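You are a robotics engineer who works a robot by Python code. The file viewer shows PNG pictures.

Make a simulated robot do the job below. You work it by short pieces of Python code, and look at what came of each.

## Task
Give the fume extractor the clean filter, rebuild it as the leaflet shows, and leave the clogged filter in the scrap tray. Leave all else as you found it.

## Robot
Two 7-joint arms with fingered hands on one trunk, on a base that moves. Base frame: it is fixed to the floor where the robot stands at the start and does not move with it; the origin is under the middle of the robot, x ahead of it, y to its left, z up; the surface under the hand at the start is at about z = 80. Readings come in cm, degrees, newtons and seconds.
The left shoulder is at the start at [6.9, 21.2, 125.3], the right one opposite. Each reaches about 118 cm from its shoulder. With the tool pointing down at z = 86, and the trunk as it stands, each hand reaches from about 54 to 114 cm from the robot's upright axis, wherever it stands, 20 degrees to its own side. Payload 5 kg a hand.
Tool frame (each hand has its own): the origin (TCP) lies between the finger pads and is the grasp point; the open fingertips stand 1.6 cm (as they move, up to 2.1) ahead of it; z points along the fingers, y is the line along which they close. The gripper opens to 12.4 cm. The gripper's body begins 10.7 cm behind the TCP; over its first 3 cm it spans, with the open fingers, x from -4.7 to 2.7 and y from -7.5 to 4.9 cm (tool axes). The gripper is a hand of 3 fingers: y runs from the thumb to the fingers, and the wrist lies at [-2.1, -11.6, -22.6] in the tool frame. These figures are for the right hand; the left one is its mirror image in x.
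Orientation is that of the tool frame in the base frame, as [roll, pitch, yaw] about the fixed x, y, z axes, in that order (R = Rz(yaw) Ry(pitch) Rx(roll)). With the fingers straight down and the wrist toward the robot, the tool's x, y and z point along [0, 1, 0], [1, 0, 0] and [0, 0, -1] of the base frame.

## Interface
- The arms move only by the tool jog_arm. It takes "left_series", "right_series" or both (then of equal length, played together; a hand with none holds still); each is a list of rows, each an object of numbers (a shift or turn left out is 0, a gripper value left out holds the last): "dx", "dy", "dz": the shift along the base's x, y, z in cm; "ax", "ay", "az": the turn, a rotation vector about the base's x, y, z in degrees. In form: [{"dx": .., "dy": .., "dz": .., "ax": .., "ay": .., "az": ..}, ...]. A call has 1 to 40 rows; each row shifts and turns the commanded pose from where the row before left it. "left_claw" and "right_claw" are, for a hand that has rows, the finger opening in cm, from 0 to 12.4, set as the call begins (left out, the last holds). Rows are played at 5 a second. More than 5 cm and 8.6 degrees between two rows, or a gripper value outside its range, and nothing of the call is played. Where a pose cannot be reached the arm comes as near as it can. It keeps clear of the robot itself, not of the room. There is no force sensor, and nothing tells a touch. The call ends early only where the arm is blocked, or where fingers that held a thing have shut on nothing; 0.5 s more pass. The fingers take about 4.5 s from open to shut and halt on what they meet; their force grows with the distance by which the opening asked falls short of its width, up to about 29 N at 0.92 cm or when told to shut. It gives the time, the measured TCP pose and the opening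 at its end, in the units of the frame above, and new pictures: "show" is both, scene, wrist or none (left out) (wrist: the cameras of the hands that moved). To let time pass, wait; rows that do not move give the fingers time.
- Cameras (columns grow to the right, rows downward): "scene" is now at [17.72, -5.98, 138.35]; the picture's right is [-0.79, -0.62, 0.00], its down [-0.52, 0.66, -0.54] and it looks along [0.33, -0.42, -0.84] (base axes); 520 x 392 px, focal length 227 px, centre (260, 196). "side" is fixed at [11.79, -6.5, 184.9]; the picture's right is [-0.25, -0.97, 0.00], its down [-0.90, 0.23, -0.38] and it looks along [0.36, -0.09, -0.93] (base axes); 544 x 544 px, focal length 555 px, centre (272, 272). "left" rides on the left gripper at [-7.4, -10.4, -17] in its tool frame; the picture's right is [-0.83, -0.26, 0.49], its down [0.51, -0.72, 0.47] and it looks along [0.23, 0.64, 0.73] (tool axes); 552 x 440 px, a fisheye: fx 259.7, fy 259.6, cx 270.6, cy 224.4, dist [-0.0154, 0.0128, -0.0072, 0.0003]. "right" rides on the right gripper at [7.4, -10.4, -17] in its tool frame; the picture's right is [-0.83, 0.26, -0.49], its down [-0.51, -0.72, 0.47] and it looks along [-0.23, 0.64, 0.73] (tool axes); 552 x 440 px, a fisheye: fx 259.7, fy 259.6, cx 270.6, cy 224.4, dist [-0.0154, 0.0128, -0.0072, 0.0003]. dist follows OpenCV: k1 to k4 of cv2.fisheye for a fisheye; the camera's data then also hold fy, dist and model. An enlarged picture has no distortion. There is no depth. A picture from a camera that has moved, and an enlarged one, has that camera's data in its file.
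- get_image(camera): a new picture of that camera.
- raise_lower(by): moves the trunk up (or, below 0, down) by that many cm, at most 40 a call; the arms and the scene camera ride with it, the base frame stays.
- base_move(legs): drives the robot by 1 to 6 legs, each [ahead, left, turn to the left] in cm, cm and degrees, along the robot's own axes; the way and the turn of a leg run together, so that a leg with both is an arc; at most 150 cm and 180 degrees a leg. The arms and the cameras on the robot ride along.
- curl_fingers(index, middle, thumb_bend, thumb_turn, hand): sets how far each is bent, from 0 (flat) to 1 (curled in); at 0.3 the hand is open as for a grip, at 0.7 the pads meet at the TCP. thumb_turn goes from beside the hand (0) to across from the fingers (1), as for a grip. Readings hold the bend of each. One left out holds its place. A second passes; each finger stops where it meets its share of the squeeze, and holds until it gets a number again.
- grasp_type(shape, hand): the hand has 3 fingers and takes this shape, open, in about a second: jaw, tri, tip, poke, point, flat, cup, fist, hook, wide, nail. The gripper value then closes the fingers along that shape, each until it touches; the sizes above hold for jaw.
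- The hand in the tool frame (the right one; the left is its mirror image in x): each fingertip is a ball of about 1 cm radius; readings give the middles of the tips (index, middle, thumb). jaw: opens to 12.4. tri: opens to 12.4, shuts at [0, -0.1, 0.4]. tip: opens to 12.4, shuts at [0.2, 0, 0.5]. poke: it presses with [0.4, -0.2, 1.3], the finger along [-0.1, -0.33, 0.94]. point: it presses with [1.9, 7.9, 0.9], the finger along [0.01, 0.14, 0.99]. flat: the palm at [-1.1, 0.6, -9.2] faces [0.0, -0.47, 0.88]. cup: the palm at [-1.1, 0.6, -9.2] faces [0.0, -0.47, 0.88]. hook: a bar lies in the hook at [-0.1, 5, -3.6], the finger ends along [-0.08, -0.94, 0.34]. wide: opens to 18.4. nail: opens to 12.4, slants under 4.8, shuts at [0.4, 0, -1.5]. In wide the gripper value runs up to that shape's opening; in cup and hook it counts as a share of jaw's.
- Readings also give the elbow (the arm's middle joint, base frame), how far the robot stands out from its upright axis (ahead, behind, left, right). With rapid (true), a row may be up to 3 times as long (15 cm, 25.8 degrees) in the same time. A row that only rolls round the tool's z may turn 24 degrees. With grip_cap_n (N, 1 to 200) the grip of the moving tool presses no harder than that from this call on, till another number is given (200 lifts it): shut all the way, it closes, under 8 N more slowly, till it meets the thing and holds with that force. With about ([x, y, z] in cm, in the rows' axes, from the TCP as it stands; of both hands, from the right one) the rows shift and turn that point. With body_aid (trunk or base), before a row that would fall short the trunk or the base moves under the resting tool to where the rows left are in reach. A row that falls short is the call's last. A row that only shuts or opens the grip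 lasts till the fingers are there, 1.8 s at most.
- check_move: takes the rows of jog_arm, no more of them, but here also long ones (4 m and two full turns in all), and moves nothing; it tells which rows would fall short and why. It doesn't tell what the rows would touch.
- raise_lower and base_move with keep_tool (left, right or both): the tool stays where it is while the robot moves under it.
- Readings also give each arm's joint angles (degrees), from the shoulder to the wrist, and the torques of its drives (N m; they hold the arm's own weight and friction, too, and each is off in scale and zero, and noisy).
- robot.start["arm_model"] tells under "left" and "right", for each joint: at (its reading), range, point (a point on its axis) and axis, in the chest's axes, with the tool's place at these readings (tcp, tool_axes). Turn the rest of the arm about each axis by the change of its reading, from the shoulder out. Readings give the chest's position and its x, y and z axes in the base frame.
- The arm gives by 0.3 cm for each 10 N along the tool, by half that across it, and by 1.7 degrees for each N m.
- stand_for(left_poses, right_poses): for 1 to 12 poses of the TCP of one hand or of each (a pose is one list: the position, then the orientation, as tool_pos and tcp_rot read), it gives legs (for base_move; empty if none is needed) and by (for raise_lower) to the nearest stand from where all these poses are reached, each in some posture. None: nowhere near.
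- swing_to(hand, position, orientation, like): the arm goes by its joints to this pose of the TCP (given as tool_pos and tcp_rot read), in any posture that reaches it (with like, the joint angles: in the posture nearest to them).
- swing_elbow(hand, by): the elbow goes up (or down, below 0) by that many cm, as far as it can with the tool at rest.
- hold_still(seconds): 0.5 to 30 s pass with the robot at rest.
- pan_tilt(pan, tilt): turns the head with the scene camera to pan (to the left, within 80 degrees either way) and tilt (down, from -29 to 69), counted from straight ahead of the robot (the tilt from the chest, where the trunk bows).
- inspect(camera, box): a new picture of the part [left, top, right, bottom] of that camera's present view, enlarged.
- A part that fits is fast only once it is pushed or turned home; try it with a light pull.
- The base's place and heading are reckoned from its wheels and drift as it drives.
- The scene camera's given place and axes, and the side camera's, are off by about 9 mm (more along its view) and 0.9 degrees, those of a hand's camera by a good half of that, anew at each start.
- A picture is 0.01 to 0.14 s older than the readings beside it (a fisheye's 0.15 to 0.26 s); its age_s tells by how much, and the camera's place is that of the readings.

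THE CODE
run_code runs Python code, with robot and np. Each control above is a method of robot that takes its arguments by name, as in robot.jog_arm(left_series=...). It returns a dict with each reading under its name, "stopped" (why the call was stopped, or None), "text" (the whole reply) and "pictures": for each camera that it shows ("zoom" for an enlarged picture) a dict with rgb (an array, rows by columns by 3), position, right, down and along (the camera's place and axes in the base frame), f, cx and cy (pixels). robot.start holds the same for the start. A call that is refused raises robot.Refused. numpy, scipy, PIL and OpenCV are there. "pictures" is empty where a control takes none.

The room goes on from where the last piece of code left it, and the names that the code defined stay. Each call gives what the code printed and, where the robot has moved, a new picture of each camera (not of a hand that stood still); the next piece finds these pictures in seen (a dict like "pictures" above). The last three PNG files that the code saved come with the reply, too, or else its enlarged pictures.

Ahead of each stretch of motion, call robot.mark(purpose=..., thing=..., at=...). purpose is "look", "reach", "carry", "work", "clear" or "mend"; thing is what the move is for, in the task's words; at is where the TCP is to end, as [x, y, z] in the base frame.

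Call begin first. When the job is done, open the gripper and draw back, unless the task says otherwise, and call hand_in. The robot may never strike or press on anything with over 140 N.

Request:
begin()

```text
The code runs in /workdir/runs/start0.
time: 0.0
left_tool_pos: [68.81, -8.49, 105.63]
left_tcp_rot: [179.9, 0.0, 90.0]
left_width: 12.36
left_shape: jaw
left_bend: [0.3, 0.3, 0.3, 0.97]
left_fingertips: [[-0.89, 7.03, 0.36], [1.56, 7.14, 0.48], [-0.03, -7.21, 0.25]]
left_joint angles: [122.5, 24.1, -93.6, 111.9, -121.9, 86.0, -90.1]
left_joint torques: [50.18, -1.2, 16.3, 1.8, -0.47, -0.1, 0.51]
left_elbow: [51.89, 37.14, 130.32]
right_tool_pos: [48.18, -50.08, 107.69]
right_tcp_rot: [179.9, -0.1, 90.0]
right_width: 12.36
right_shape: jaw
right_bend: [0.3, 0.3, 0.3, 0.97]
right_fingertips: [[0.82, 7.17, 0.42], [-1.65, 7.26, 0.61], [0.0, -7.21, 0.26]]
right_joint angles: [28.4, 146.4, -38.6, 133.4, 26.4, -0.2, 104.3]
right_joint torques: [13.47, 23.57, 10.46, -5.89, 0.5, 0.06, 0.24]
right_elbow: [8.0, -49.37, 164.05]
trunk travel left (down, up): [-44.7, 11.7]
robot x, y, heading: [-0.03, -0.1, 0.1]
stands out: [78.4, 26.0, 44.5, 60.9]
chest position: [5.06, 0.02, 126.14]
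chest axes: [[0.8989, 0.0, -0.4381], [0.0, 1.0, 0.0], [0.4381, 0.0, 0.8989]]
head pan, tilt: [-51.8, 57.6]
at 0 s; pictures: scene, right, left, side
```

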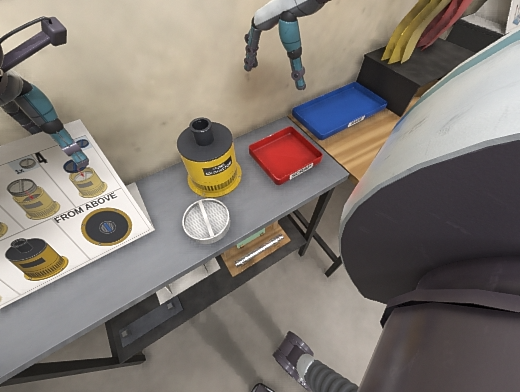

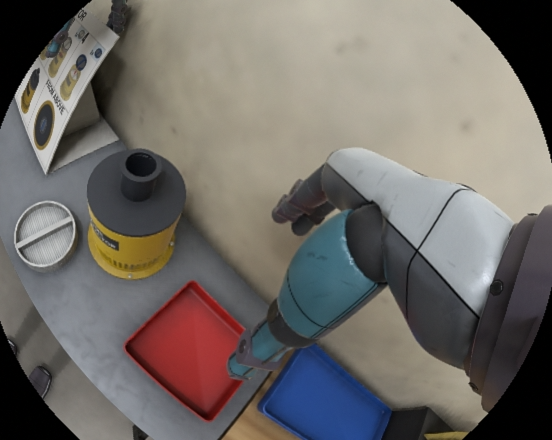

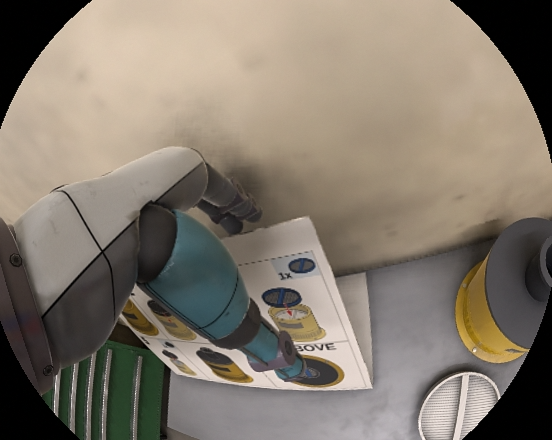

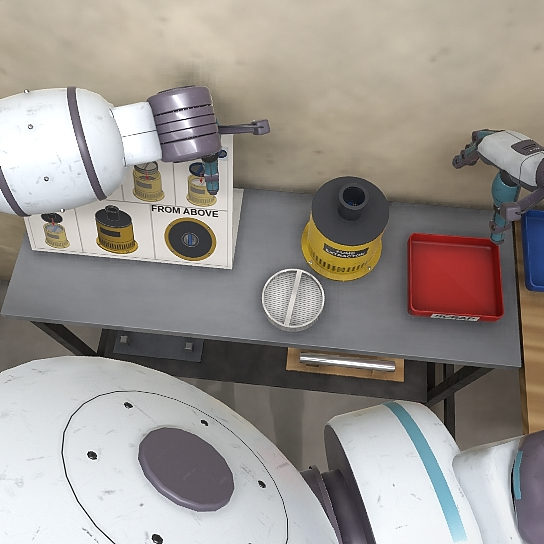

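```python
from PIL import Image
import os
def sv(im,name):
    Image.fromarray(im).save(name)
r=robot.inspect(camera="scene",box=[0,110,170,320]); z=r['pictures']['zoom']; print(r['text']); print({k:v for k,v in z.items() if k!='rgb'}, z['rgb'].shape); sv(z['rgb'],'a.png')
r=robot.inspect(camera="side",box=[20,120,250,280]); z=r['pictures']['zoom']; sv(z['rgb'],'b.png')
r=robot.inspect(camera="right",box=[10,0,130,180]); z=r['pictures']['zoom']; sv(z['rgb'],'c.png')
print(robot.start.keys())
print(robot.start['arm_model'])
```

```text
1.87 times; it has an f, cx and cy of its own
{'position': array([ 17.72,  -5.98, 138.35]), 'right': array([-0.7863, -0.6179,  0.    ]), 'down': array([-0.5217,  0.6639, -0.5357]), 'along': array([ 0.331 , -0.4213, -0.8444]), 'f': 424.1, 'cx': 485.3, 'cy': 160.5, 'age_s': 0.09} (392, 520, 3)
dict_keys(['stopped', 'text', 'time', 'left_tool_pos', 'left_tcp_rot', 'left_width', 'left_shape', 'left_bend', 'left_fingertips', 'left_joint angles', 'left_joint torques', 'left_elbow', 'right_tool_pos', 'right_tcp_rot', 'right_width', 'right_shape', 'right_bend', 'right_fingertips', 'right_joint angles', 'right_joint torques', 'right_elbow', 'trunk travel left (down, up)', 'robot x, y, heading', 'stands out', 'chest position', 'chest axes', 'head pan, tilt', 'pictures', 'arm_model'])
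{'left': {'at': [122.53, 24.07, -93.63, 111.89, -121.87, 86.01, -90.13], 'range': [[-66.0, 170.0], [-23.0, 147.0], [-147.0, 147.0], [2.0, 144.0], [-164.0, 164.0], [-115.0, 115.0], [-172.0, 172.0]], 'point': [[2.0, 12.79, 0.0], [2.0, 21.17, 0.0], [13.05, 27.03, 7.05], [40.18, 37.41, 24.08], [44.14, 23.45, 25.52], [46.04, -6.5, 24.63], [50.94, -6.5, 22.14]], 'axis': [[0.0, -1.0, 0.0], [-0.5377, 0.0, 0.8431], [-0.7698, -0.4078, -0.491], [0.5148, 0.0579, -0.8553], [-0.0631, 0.9976, 0.0295], [0.4543, 0.0024, 0.8908], [-0.8908, -0.0001, 0.4543]], 'slides': [False, False, False, False, False, False, False], 'tcp': [66.33, -8.63, 9.43], 'tool_axes': [[-0.0001, 1.0, -0.0001], [0.899, 0.0001, 0.438], [0.438, 0.0, -0.899]]}, 'right': {'at': [28.35, 146.42, -38.57, 133.41, 26.38, -0.18, 104.29], 'range': [[-66.0, 170.0], [-23.0, 147.0], [-147.0, 147.0], [2.0, 144.0], [-164.0, 164.0], [-115.0, 115.0], [-172.0, 172.0]], 'point': [[2.0, -12.8, 0.0], [2.0, -21.17, 0.0], [-3.68, -29.11, 10.52], [-13.87, -49.5, 35.32], [-0.21, -52.19, 30.97], [26.53, -52.1, 17.32], [31.43, -52.1, 14.83]], 'axis': [[0.0, -1.0, 0.0], [-0.88, 0.0, -0.4749], [-0.3957, -0.5531, 0.7331], [0.3432, 0.6514, 0.6767], [0.8907, 0.0029, -0.4546], [0.4399, 0.2463, 0.8636], [0.8911, -0.0002, -0.4539]], 'slides': [False, False, False, False, False, False, False], 'tcp': [46.83, -49.97, 2.13], 'tool_axes': [[0.0004, 1.0, 0.0004], [0.8987, -0.0005, 0.4385], [0.4385, 0.0002, -0.8987]]}}
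at 0 s; pictures: a.png, b.png, c.png
```

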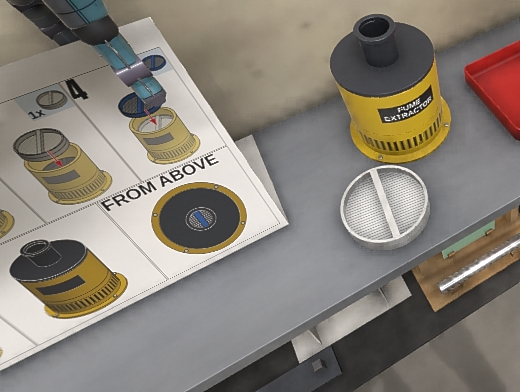

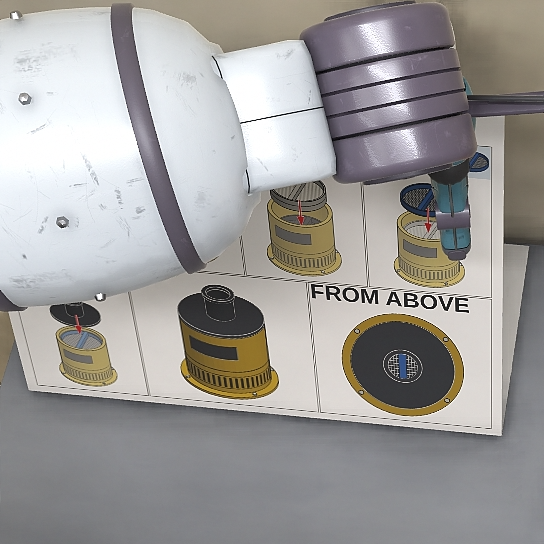

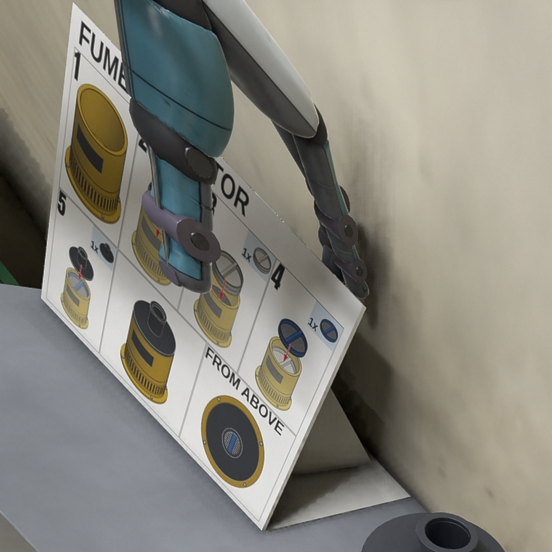

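```python
S0=robot.start['pictures']
def zoom(cam,box,name=None):
    r=robot.inspect(camera=cam,box=box); z=r['pictures']['zoom']
    if name: sv(z['rgb'],name)
    return z
zs0=zoom("scene",[165,110,265,250]);
robot.mark(purpose="look",thing="leaflet",at=robot.start['right_tool_pos'])
r=robot.pan_tilt(pan=-15,tilt=35)
print(r['text'])
```

```text
time: 1.4
left_tool_pos: [68.81, -8.5, 105.64]
left_tcp_rot: [179.9, 0.0, 90.0]
left_width: 12.36
left_shape: jaw
left_bend: [0.3, 0.3, 0.3, 0.97]
left_fingertips: [[-0.89, 7.03, 0.36], [1.56, 7.14, 0.48], [-0.03, -7.21, 0.25]]
left_joint angles: [122.5, 24.1, -93.6, 111.9, -121.9, 86.0, -90.1]
left_joint torques: [49.45, -1.64, 16.26, 1.75, -0.47, -0.08, 0.52]
left_elbow: [51.89, 37.14, 130.32]
right_tool_pos: [48.18, -50.08, 107.69]
right_tcp_rot: [179.9, -0.1, 90.0]
right_width: 12.36
right_shape: jaw
right_bend: [0.3, 0.3, 0.3, 0.97]
right_fingertips: [[0.82, 7.17, 0.42], [-1.65, 7.26, 0.61], [0.0, -7.21, 0.26]]
right_joint angles: [28.4, 146.4, -38.6, 133.4, 26.4, -0.2, 104.3]
right_joint torques: [13.61, 24.02, 10.23, -5.76, 0.54, 0.07, 0.2]
right_elbow: [8.0, -49.37, 164.05]
trunk travel left (down, up): [-44.7, 11.7]
robot x, y, heading: [-0.03, -0.1, 0.1]
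stands out: [78.4, 26.0, 44.5, 60.9]
chest position: [5.06, 0.02, 126.14]
chest axes: [[0.8989, 0.0, -0.4381], [0.0, 1.0, 0.0], [0.4381, 0.0, 0.8989]]
head pan, tilt: [-15.0, 35.0]
at 1 s; pictures: scene, side, 005_zoom.png
```

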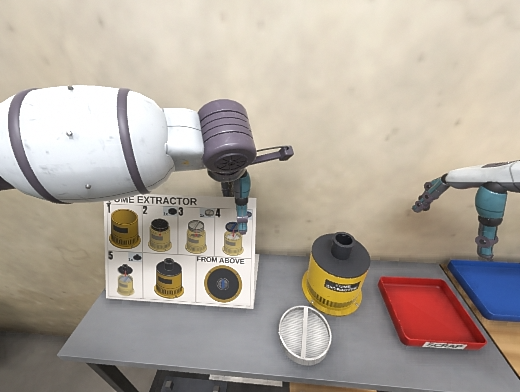

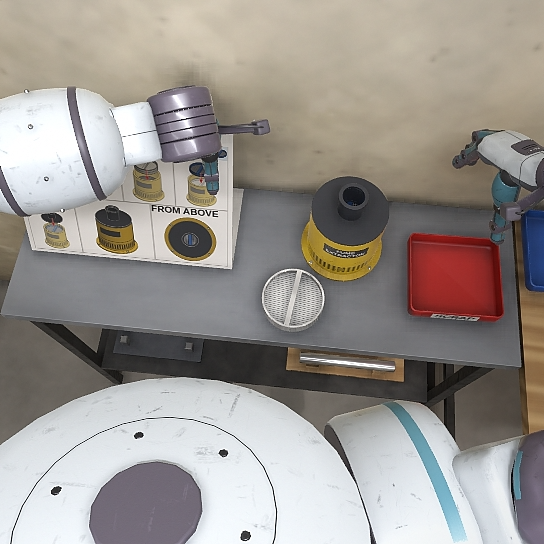

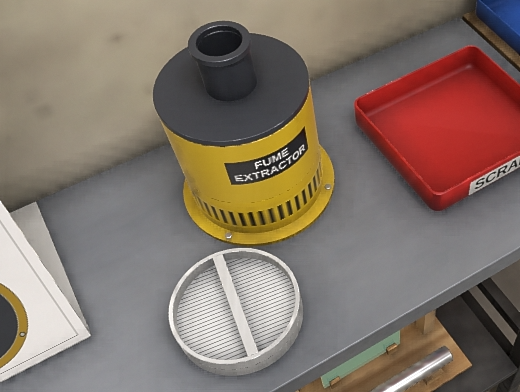

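```python
def up(im,k=2): return np.array(Image.fromarray(im).resize((im.shape[1]*k,im.shape[0]*k),Image.LANCZOS))
z=zoom("scene",[100,190,262,312]); sv(up(z['rgb']),'a.png')
z=zoom("scene",[135,198,220,258]); sv(up(z['rgb']),'b.png')
z=zoom("scene",[175,198,260,258]); sv(up(z['rgb']),'c.png')
```

```text
at 1 s; pictures: a.png, b.png, c.png
```

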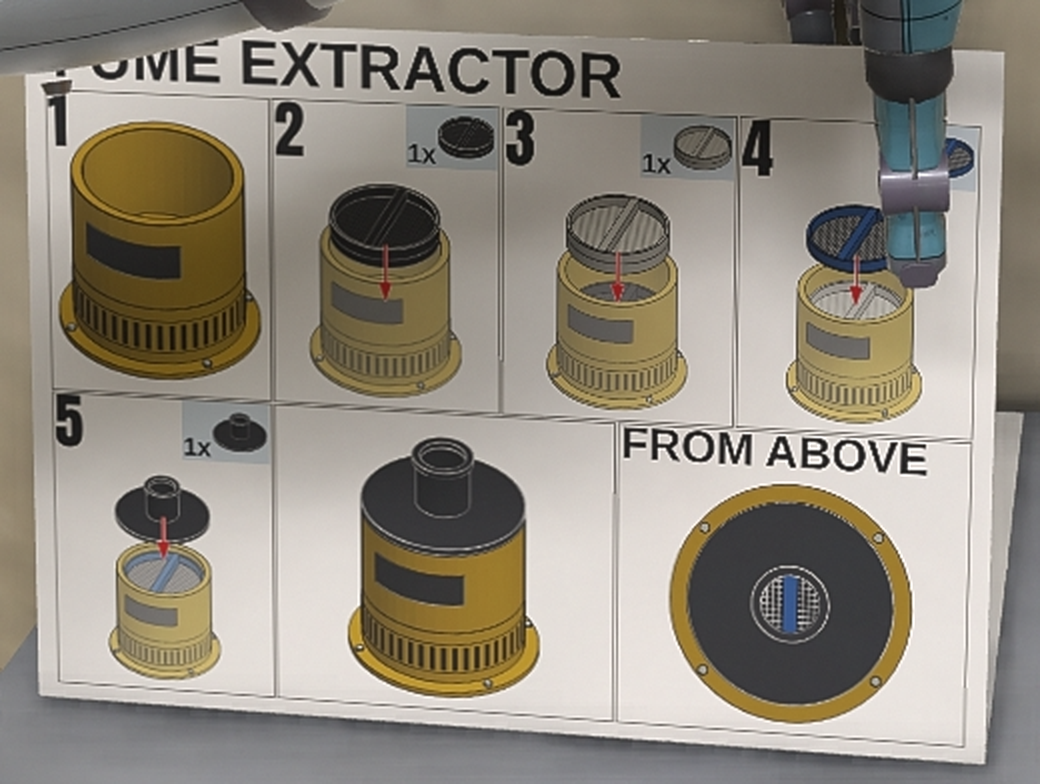

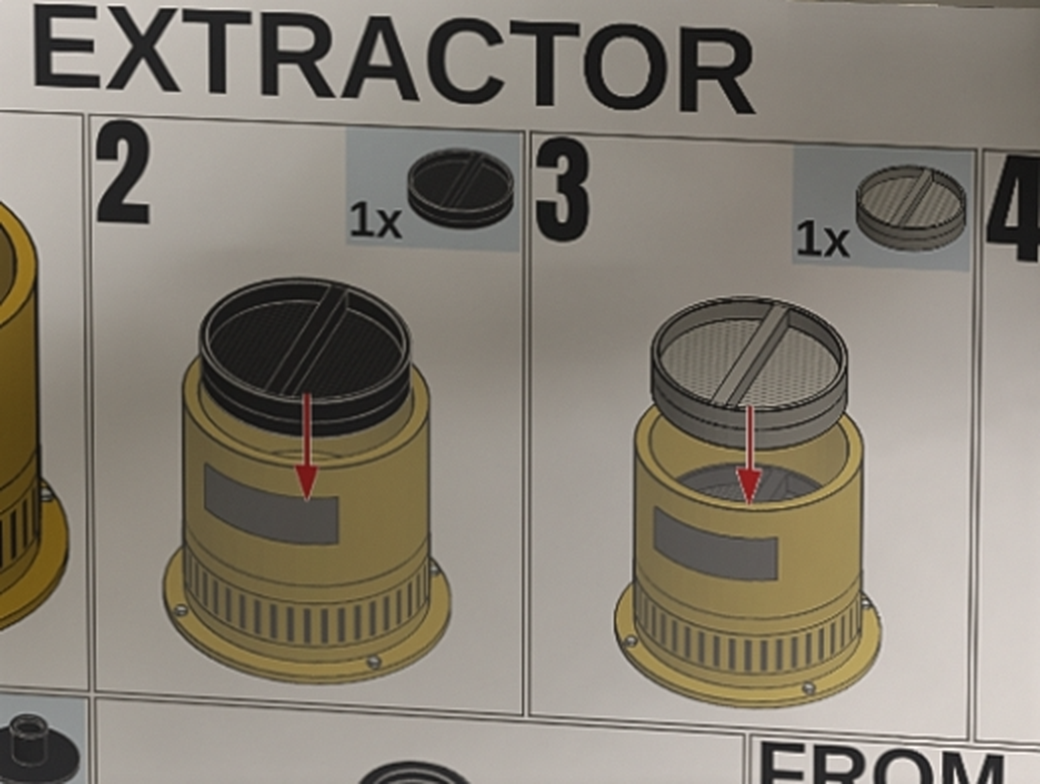

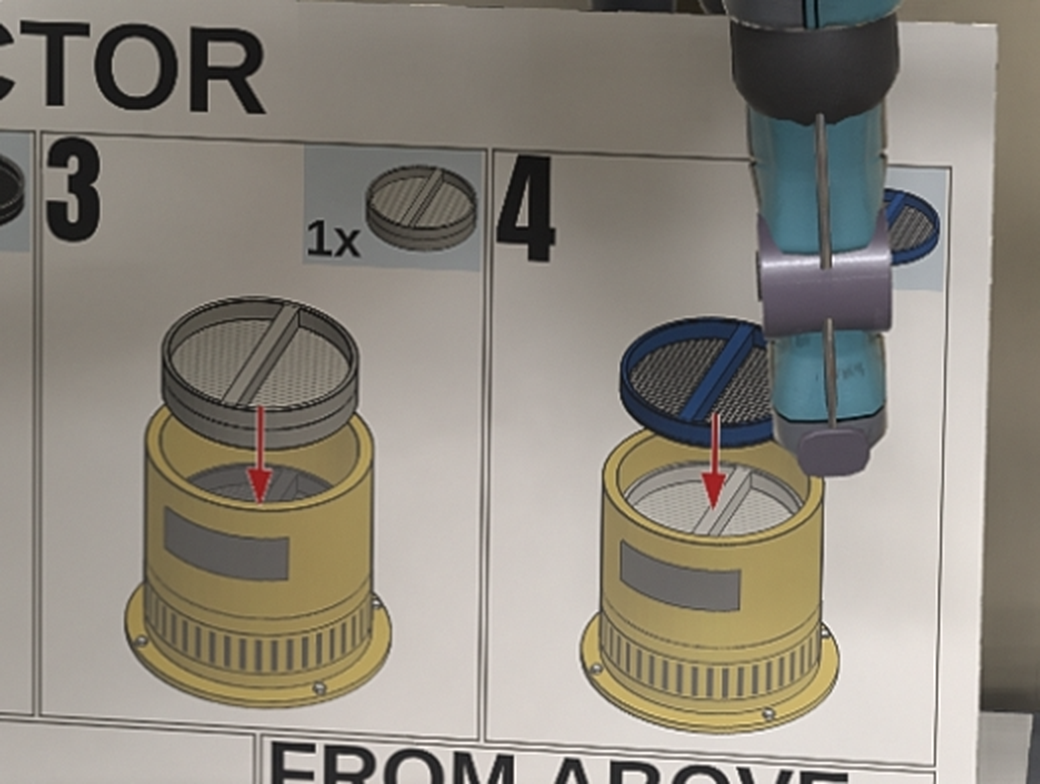

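```python
zs1=zoom("scene",[265,222,385,372]); sv(up(zs1['rgb']),'a.png')
zd1=zoom("side",[250,170,410,340]); sv(up(zd1['rgb']),'b.png')
zr1=zoom("right",[5,135,200,295]); sv(up(zr1['rgb']),'c.png')
zl1=zoom("left",[400,210,552,440]);
def info(z): print({k:v for k,v in z.items() if k!='rgb'}, z['rgb'].shape)
for z in (zs0,zs1,zd1,zr1,zl1): info(z)
```

```text
{'position': array([ 17.72,  -5.98, 138.35]), 'right': array([-0.7863, -0.6179,  0.    ]), 'down': array([-0.5217,  0.6639, -0.5357]), 'along': array([ 0.331 , -0.4213, -0.8444]), 'f': 636.1, 'cx': 386.0, 'cy': 240.8, 'age_s': 0.09} (392, 520, 3)
{'position': array([ 22.53,  -2.55, 141.84]), 'right': array([-0.2592, -0.9658,  0.    ]), 'down': array([-0.5542,  0.1487, -0.819 ]), 'along': array([ 0.791 , -0.2123, -0.5738]), 'f': 593.7, 'cx': 90.1, 'cy': -67.9, 'age_s': 0.091} (392, 520, 3)
{'position': array([ 11.79,  -6.5 , 184.9 ]), 'right': array([-0.2468, -0.9691,  0.    ]), 'down': array([-0.898 ,  0.2287, -0.376 ]), 'along': array([ 0.3644, -0.0928, -0.9266]), 'f': 1776.9, 'cx': 86.4, 'cy': 326.4, 'age_s': 0.09} (544, 544, 3)
{'position': array([ 37.69, -42.54, 124.7 ]), 'right': array([ 0.2608, -0.831 ,  0.4914]), 'down': array([-0.7211, -0.5061, -0.4731]), 'along': array([ 0.6419, -0.2311, -0.7312]), 'f': 357.0, 'cx': 651.5, 'cy': 301.7, 'age_s': 0.231} (552, 552, 3)
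{'position': array([ 58.56, -16.21, 122.69]), 'right': array([-0.2609, -0.8303, -0.4925]), 'down': array([-0.722 ,  0.5064, -0.4713]), 'along': array([ 0.6407,  0.2327, -0.7317]), 'f': 245.9, 'cx': 24.4, 'cy': 24.4, 'age_s': 0.202} (552, 552, 3)
at 1 s; pictures: a.png, b.png, c.png
```

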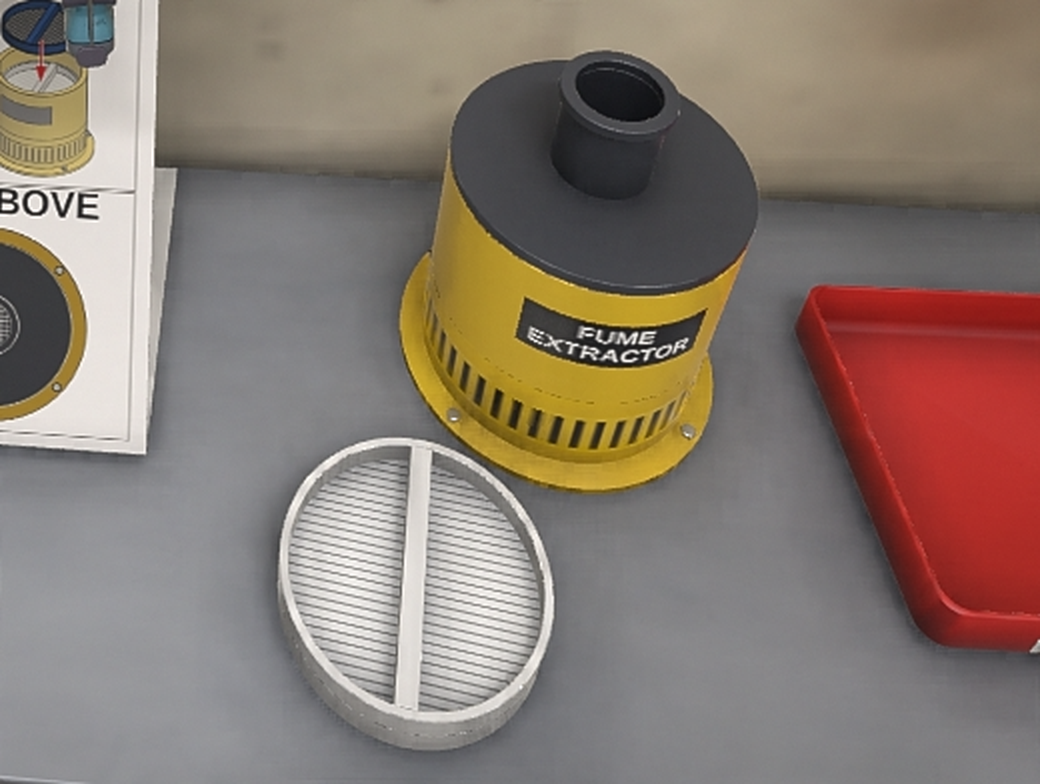

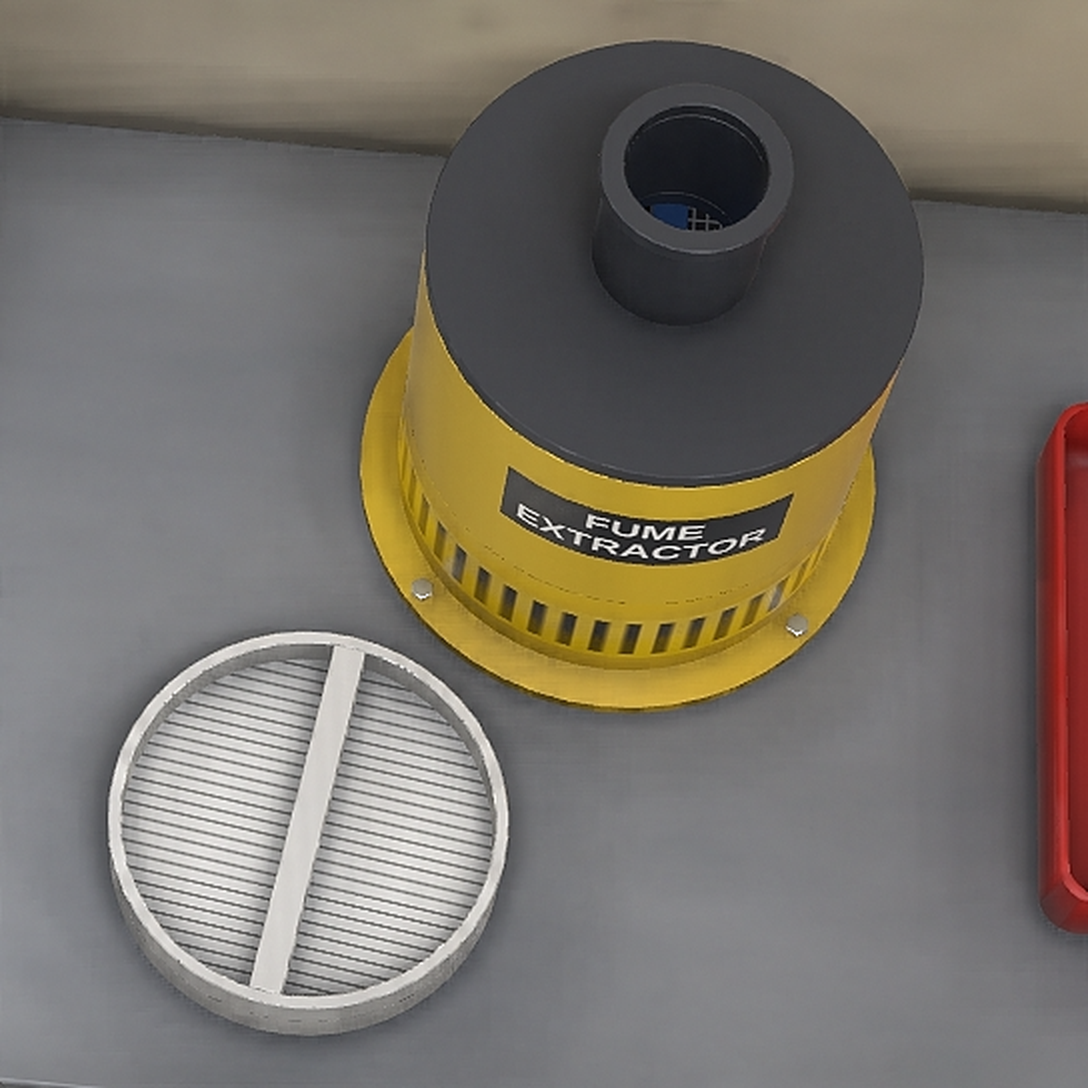

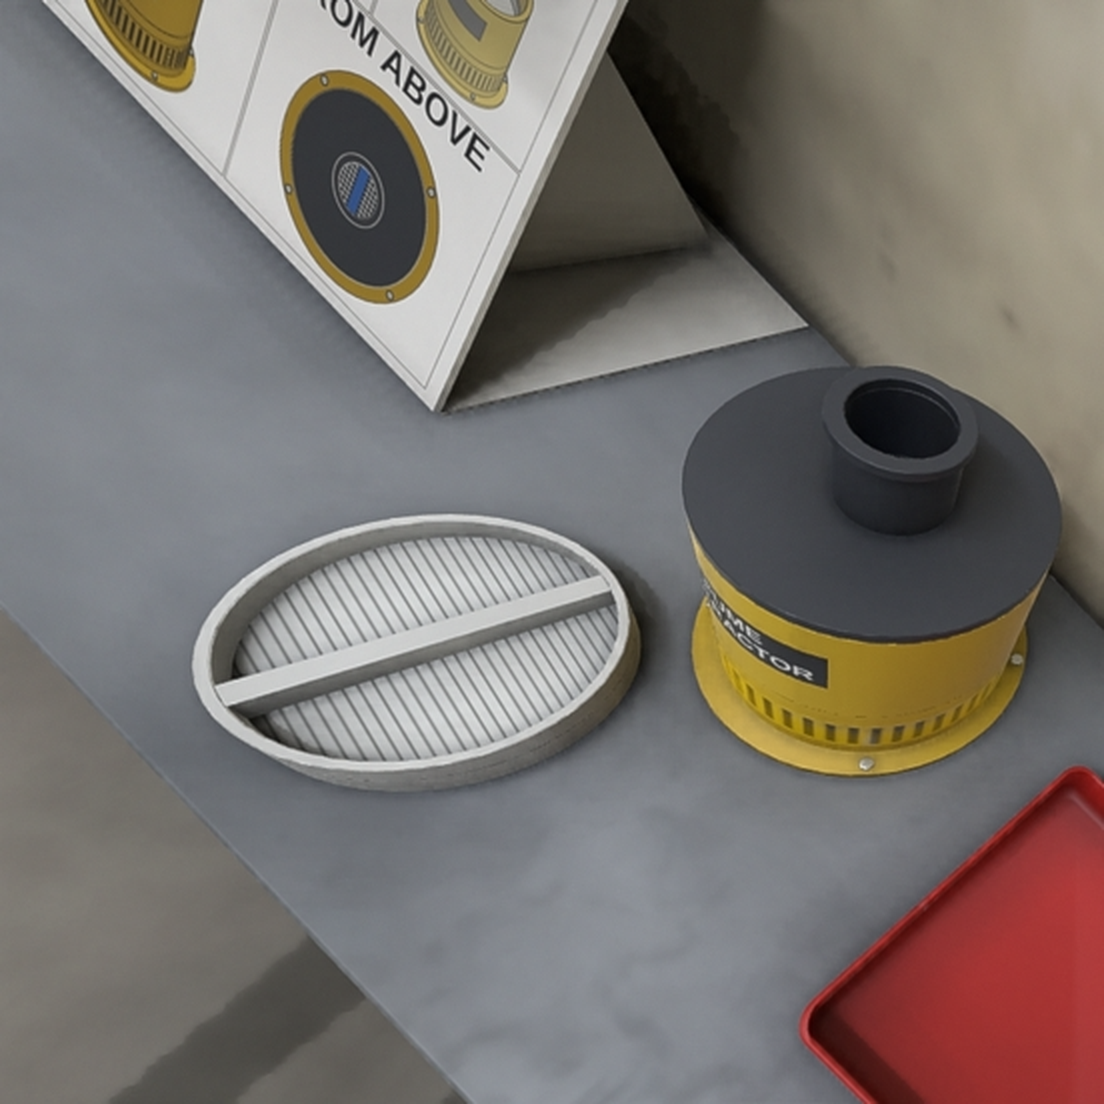

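```python
sv(up(zs0['rgb']),'a.png'); sv(up(zl1['rgb']),'b.png')
zd2=zoom("side",[0,120,544,400]); sv(up(zd2['rgb']),'c.png'); info(zd2)
```

```text
{'position': array([ 11.79,  -6.5 , 184.9 ]), 'right': array([-0.2468, -0.9691,  0.    ]), 'down': array([-0.898 ,  0.2287, -0.376 ]), 'along': array([ 0.3644, -0.0928, -0.9266]), 'f': 555.3, 'cx': 272.0, 'cy': 272.0, 'age_s': 0.09} (544, 544, 3)
at 1 s; pictures: a.png, b.png, c.png
```

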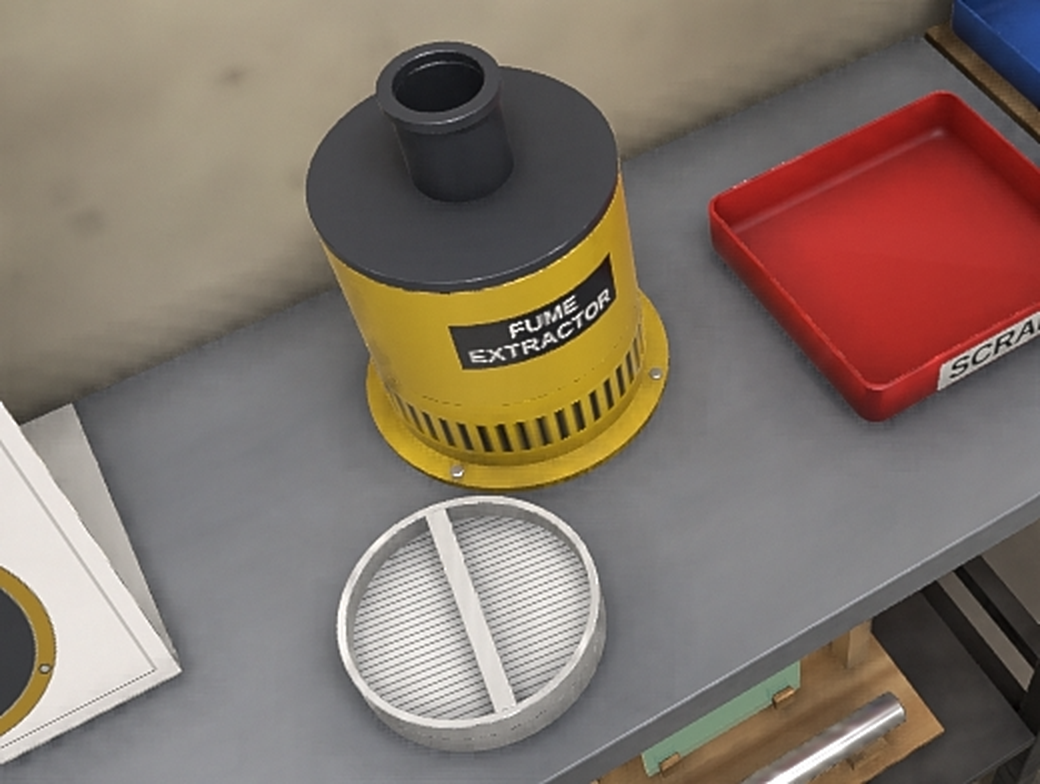

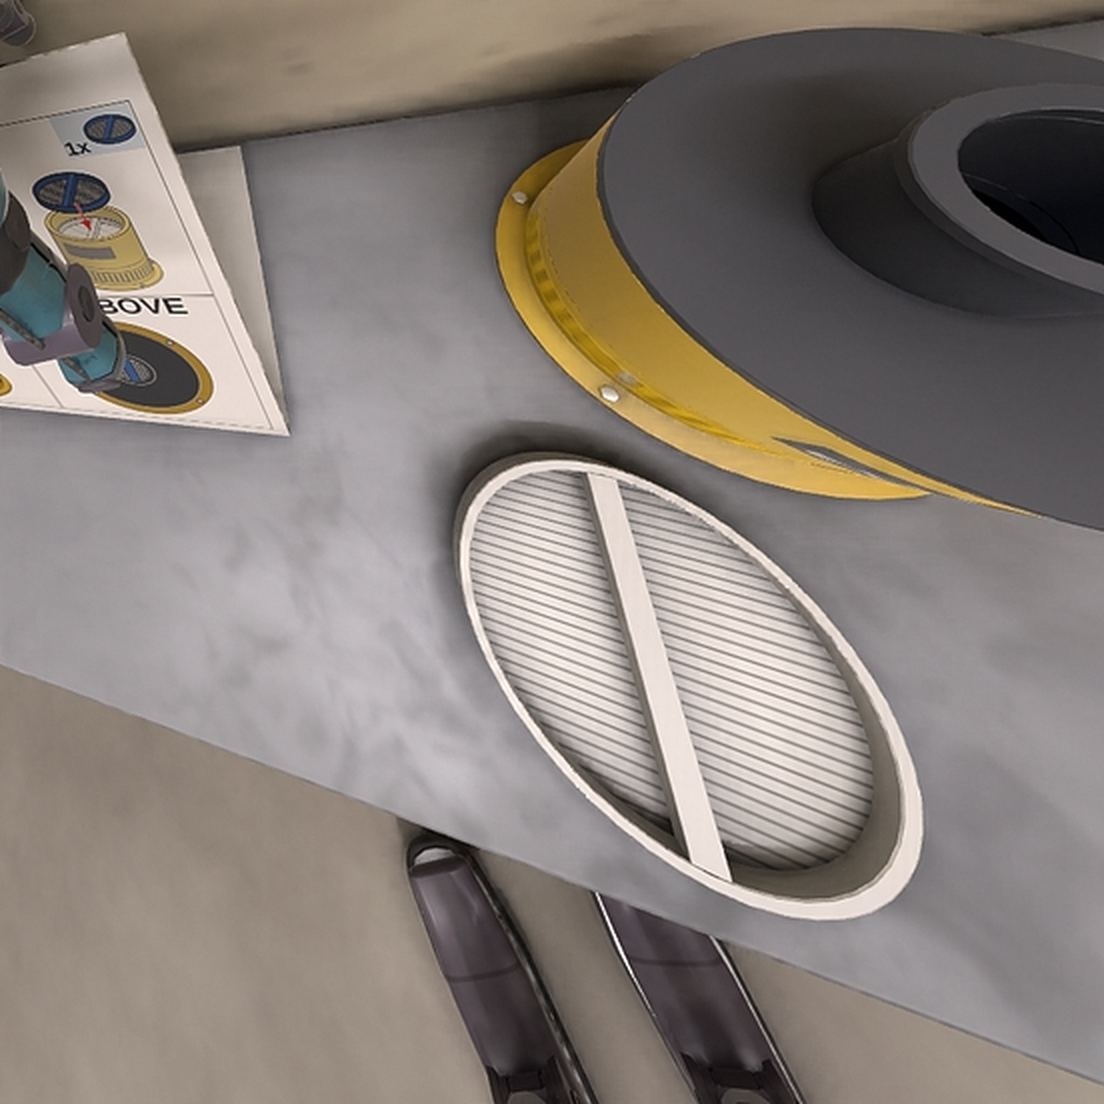

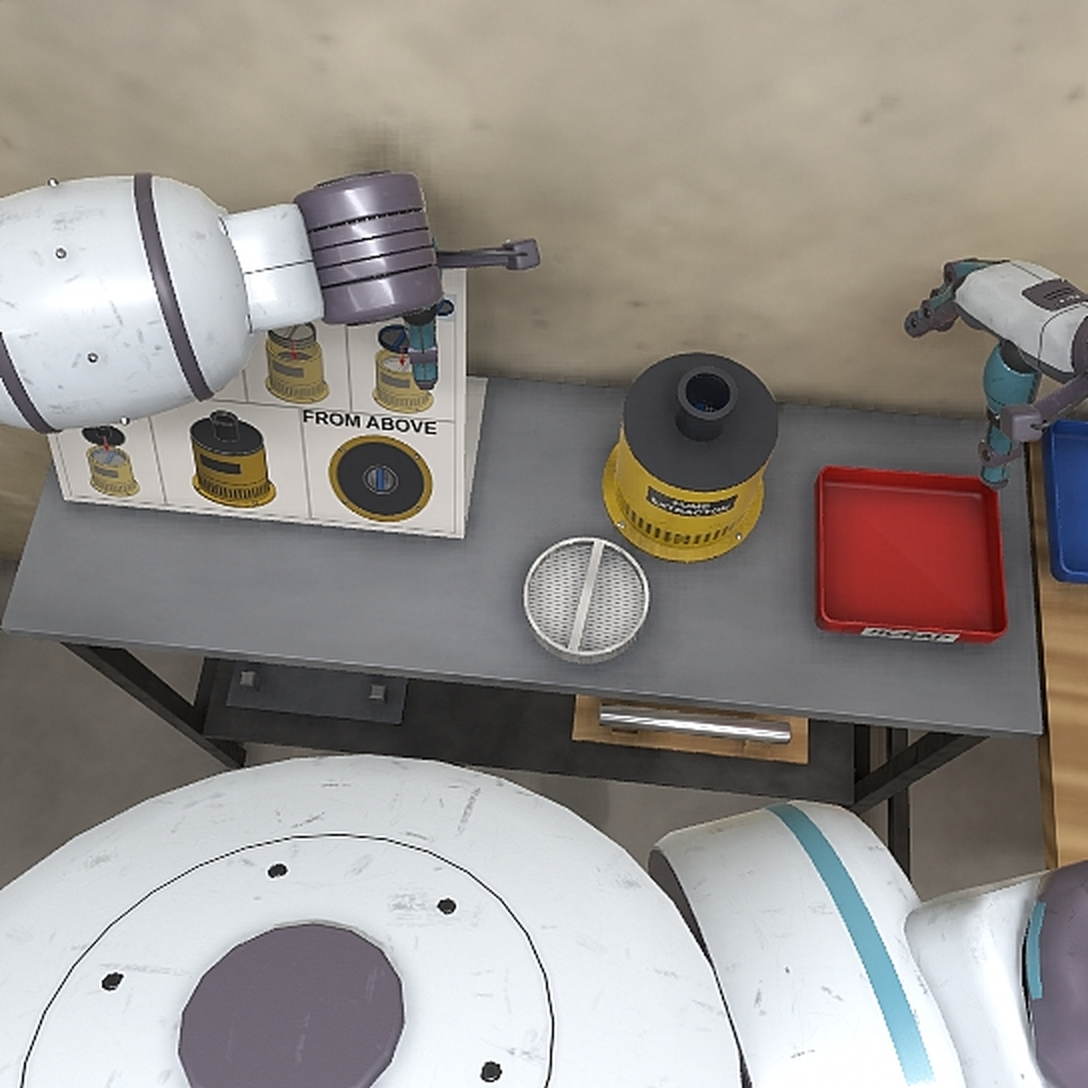

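```python
from scipy.spatial.transform import Rotation as Rot
from scipy.optimize import least_squares
import cv2
def camR(z):
    M=np.array([z['right'],z['down'],z['along']],float).T
    u,s,vt=np.linalg.svd(M); return u@vt
CAL={k:np.zeros(6) for k in ('scene','side','right','left')}
def cam(z,c=None):
    c=CAL[z['cam']] if c is None else c
    R=camR(z); p=np.array(z['position'],float)+R@c[:3]
    return p,R@Rot.from_rotvec(np.radians(c[3:])).as_matrix()
def proj(z,P,c=None):
    p,R=cam(z,c); q=(np.atleast_2d(P)-p)@R
    return np.c_[z['cx']+z['f']*q[:,0]/q[:,2], z['cy']+z['f']*q[:,1]/q[:,2]]
def ray(z,uv,c=None):
    p,R=cam(z,c); d=R@np.array([(uv[0]-z['cx'])/z['f'],(uv[1]-z['cy'])/z['f'],1]); return p,d/np.linalg.norm(d)
def onz(z,uv,h,k=2):
    p,d=ray(z,np.array(uv)/k); return p+d*(h-p[2])/d[2]
for z,n in ((zs0,'scene'),(zs1,'scene'),(zd1,'side'),(zd2,'side'),(zr1,'right'),(zl1,'left')): z['cam']=n
def zoom(cam,box,name=None,k=2):
    r=robot.inspect(camera=cam,box=[int(b) for b in box]); z=r['pictures']['zoom']; z['cam']=cam
    if name: sv(up(z['rgb'],k),name)
    return z
OBS={
'A':[(zs0,457,471),(zs1,453,414),(zd1,422,589),(zl1,609,393)],
'B':[(zs0,655,373),(zs1,687,431),(zd1,797,625),(zr1,866,764)],
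'far':[(zs0,436,511),(zs1,422,447),(zd1,351,648),(zr1,607,583),(zl1,601,476)],
'near':[(zs0,506,711),(zs1,406,708),(zd1,265,991),(zr1,219,694),(zl1,712,870)],
'L1':[(zs0,180,671),(zs1,146,453),(zr1,440,411),(zl1,289,434),(zd2,464,538)],
'L2':[(zs0,73,405),(zs1,176,169),(zr1,808,325),(zl1,241,147),(zd2,487,379)],
'sp':[(zs0,437,82),(zs1,620,92),(zd1,697,168),(zr1,901,417)]}
def tri(o):
    A=np.zeros((3,3));b=np.zeros(3)
    for z,u,v in o:
        p,d=ray(z,(u/2,v/2)); M=np.eye(3)-np.outer(d,d); A+=M;b+=M@p
    return np.linalg.solve(A,b)
for k,o in OBS.items(): print(k,tri(o).round(2))
names=list(CAL)
SIG={'scene':[.5,.5,.8,.5,.5,.5],'side':[.5,.5,.8,.5,.5,.5],'right':[.3,.3,.45,.3,.3,.3],'left':[.3,.3,.45,.3,.3,.3]}
def res(x):
    C={n:x[6*i:6*i+6] for i,n in enumerate(names)}; P=x[24:].reshape(-1,3); r=[]
    for n in names: r+=list(C[n]/np.array(SIG[n]))
    for Pk,o in zip(P,OBS.values()):
        for z,u,v in o: r+=list((proj(z,Pk,C[z['cam']])[0]-np.array([u,v])/2)/0.8)
    return np.array(r)
x0=np.r_[np.zeros(24),np.concatenate([tri(o) for o in OBS.values()])]
s=least_squares(res,x0); print(s.cost)
cov=np.linalg.inv(s.jac.T@s.jac); sd=np.sqrt(np.diag(cov))
for i,n in enumerate(names): CAL[n]=s.x[6*i:6*i+6]; print(n,CAL[n].round(2))
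PT=dict(zip(OBS,s.x[24:].reshape(-1,3)))
for (k,p),e in zip(PT.items(),sd[24:].reshape(-1,3)): print(k,p.round(2),e.round(2))
```

```text
A [ 53.93 -25.62  79.72]
B [ 48.98 -36.31  81.85]
far [ 51.46 -22.2   82.77]
near [ 41.25 -16.73  82.57]
L1 [56.47 -8.97 79.86]
L2 [ 74.33 -15.58  80.09]
sp [ 55.72 -32.33 100.96]
10.789257796229515
scene [ 0.02  0.1   1.87  0.37 -0.19  0.85]
side [-0.08 -0.26 -0.21  0.46 -0.09 -0.14]
right [ 0.2  -0.04 -0.14  0.07 -0.06 -0.26]
left [-0.03  0.19 -0.14 -0.07  0.18  0.24]
A [ 54.02 -25.21  81.27] [0.28 0.21 0.47]
B [ 49.9  -36.4   81.27] [0.28 0.25 0.49]
far [ 51.72 -22.12  83.5 ] [0.27 0.19 0.44]
near [ 41.68 -16.72  83.47] [0.22 0.17 0.43]
L1 [56.65 -9.19 80.84] [0.29 0.17 0.46]
L2 [ 74.35 -15.7   80.78] [0.42 0.2  0.5 ]
sp [ 56.52 -32.42 100.47] [0.29 0.22 0.36]
at 1 s; pictures: none, as the robot has not moved
```

```python
def circ(c,n=120,a0=0,a1=360):
    a=np.radians(np.linspace(a0,a1,n)); return np.c_[c[0]+c[3]*np.cos(a),c[1]+c[3]*np.sin(a),np.full(n,c[2])]
def fitc(obs,c0,fixz=None):
    def f(c):
        r=[]
        h=c[2] if fixz is None else fixz
        for z,pts in obs:
            for uv in pts:
                P=onz(z,uv,h); r.append(np.hypot(P[0]-c[0],P[1]-c[1])-c[3])
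        if fixz is not None: r.append(c[2]-fixz)
        return r
    s=least_squares(f,c0); return s.x.round(2),np.sqrt(np.mean(s.fun**2)).round(3)
def draw(z,curves,name,k=2):
    im=up(z['rgb'],k).copy()
    for i,P in enumerate(curves):
        uv=proj(z,P)*k
        col=[(255,0,0),(0,255,0),(0,200,255),(255,0,255),(255,255,0)][i%5]
        for u,v in uv:
            if abs(u)<5000 and abs(v)<5000: cv2.circle(im,(int(round(u)),int(round(v))),1,col,-1)
    sv(im,name)
print('filter top',fitc([(zd1,[(108,815),(310,631),(509,815),(310,1008)]),(zs0,[(337,630),(480,496),(600,600),(460,727)]),(zr1,[(192,672),(450,514),(629,620),(380,771)]),(zl1,[(459,540),(550,460),(921,815),(822,919)]),(zs1,[(280,565),(395,437),(553,600),(435,723)])],[46.7,-19.4,83.5,6]))
print('lid top',fitc([(zd1,[(426,245),(665,41),(923,275),(690,478)]),(zs0,[(307,185),(618,160),(435,284),(520,68)]),(zr1,[(683,485),(1061,520),(890,635),(800,369)]),(zl1,[(604,170),(850,28)]),(zs1,[(451,150),(758,205),(645,286),(540,62)])],[56.5,-32.4,96,6]))
print('spout top outer',fitc([(zd1,[(601,165),(697,84),(794,170),(697,253)]),(zs0,[(376,88),(445,41),(500,78),(435,124)]),(zr1,[(822,412),(890,365),(979,425),(905,473)]),(zl1,[(908,150),(1050,83)]),(zs1,[(560,85),(612,50),(680,103),(628,135)])],[56.5,-32.4,100.5,2.5]))
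print('spout foot',fitc([(zd1,[(593,250),(680,325),(620,302),(740,302)]),(zs0,[(414,178),(455,200),(512,160),(495,188)]),(zr1,[(833,485),(895,533),(950,508)]),(zl1,[(812,205),(1000,316),(880,280)]),(zs1,[(552,155),(615,198),(648,182)])],[56.5,-32.4,96,2.5]))
print('flange',fitc([(zd1,[(360,470),(875,490),(620,707)]),(zs0,[(367,390),(668,350),(500,485)]),(zr1,[(692,655),(1028,650),(865,773)]),(zl1,[(497,240),(880,498)]),(zs1,[(400,315),(713,395),(590,488)])],[56.5,-32.4,81,8]))
for n,uv in dict(FL=(2,628),FR=(1040,733),BR=(1028,425),BL=(487,378)).items(): print('table',n,onz(zd2,uv,80.4).round(1))
for n,uv in dict(FL=(816,628),FR=(1006,638),BR=(999,475),BL=(817,466)).items(): print('tray',n,onz(zd2,uv,83.4).round(1))
print('leaflet',onz(zd2,(64,500),80.6).round(1),onz(zd2,(464,538),80.6).round(1))
print('leaflet top',tri([(zl1,123,34),(zd2,467,268)]))
print('tray corner',tri([(zs0,712,205),(zs1,815,288),(zr1,1082,769),(zd2,820,469)]),tri([(zs0,872,388),(zs1,948,607),(zr1,803,1025),(zd2,820,626)]))
z=zoom('side',[255,262,335,338],'a.png'); zd3=z
z=zoom('right',[8,195,85,275],'b.png'); zr3=z
z=zoom('scene',[272,300,340,370],'c.png'); zs3=z
```

```text
filter top (array([ 46.71, -19.42,  83.49,   6.1 ]), np.float64(0.034))
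lid top (array([ 56.63, -32.49,  95.54,   7.1 ]), np.float64(0.059))
spout top outer (array([ 56.63, -32.51, 100.39,   2.67]), np.float64(0.055))
spout foot (array([ 56.61, -32.49,  95.68,   2.31]), np.float64(0.06))
flange (array([ 56.67, -32.55,  81.2 ,   8.34]), np.float64(0.046))
table FL [58.6 37.2 80.4]
table FR [ 23.7 -58.2  80.4]
table BR [ 54.9 -70.6  80.4]
table BL [ 74.7 -15.8  80.4]
tray FL [ 38.1 -40.   83.4]
tray FR [ 32.7 -57.3  83.4]
tray BR [ 49.  -63.5  83.4]
tray BL [ 54.5 -45.9  83.4]
leaflet [71.  30.  80.6] [56.7 -9.2 80.6]
leaflet top [ 70.1782995  -14.29105282 106.97079433]
tray corner [ 53.8857803  -46.27741902  83.88220671] [ 38.57989453 -40.88957754  83.76776703]
at 1 s; pictures: a.png, b.png, c.png
```

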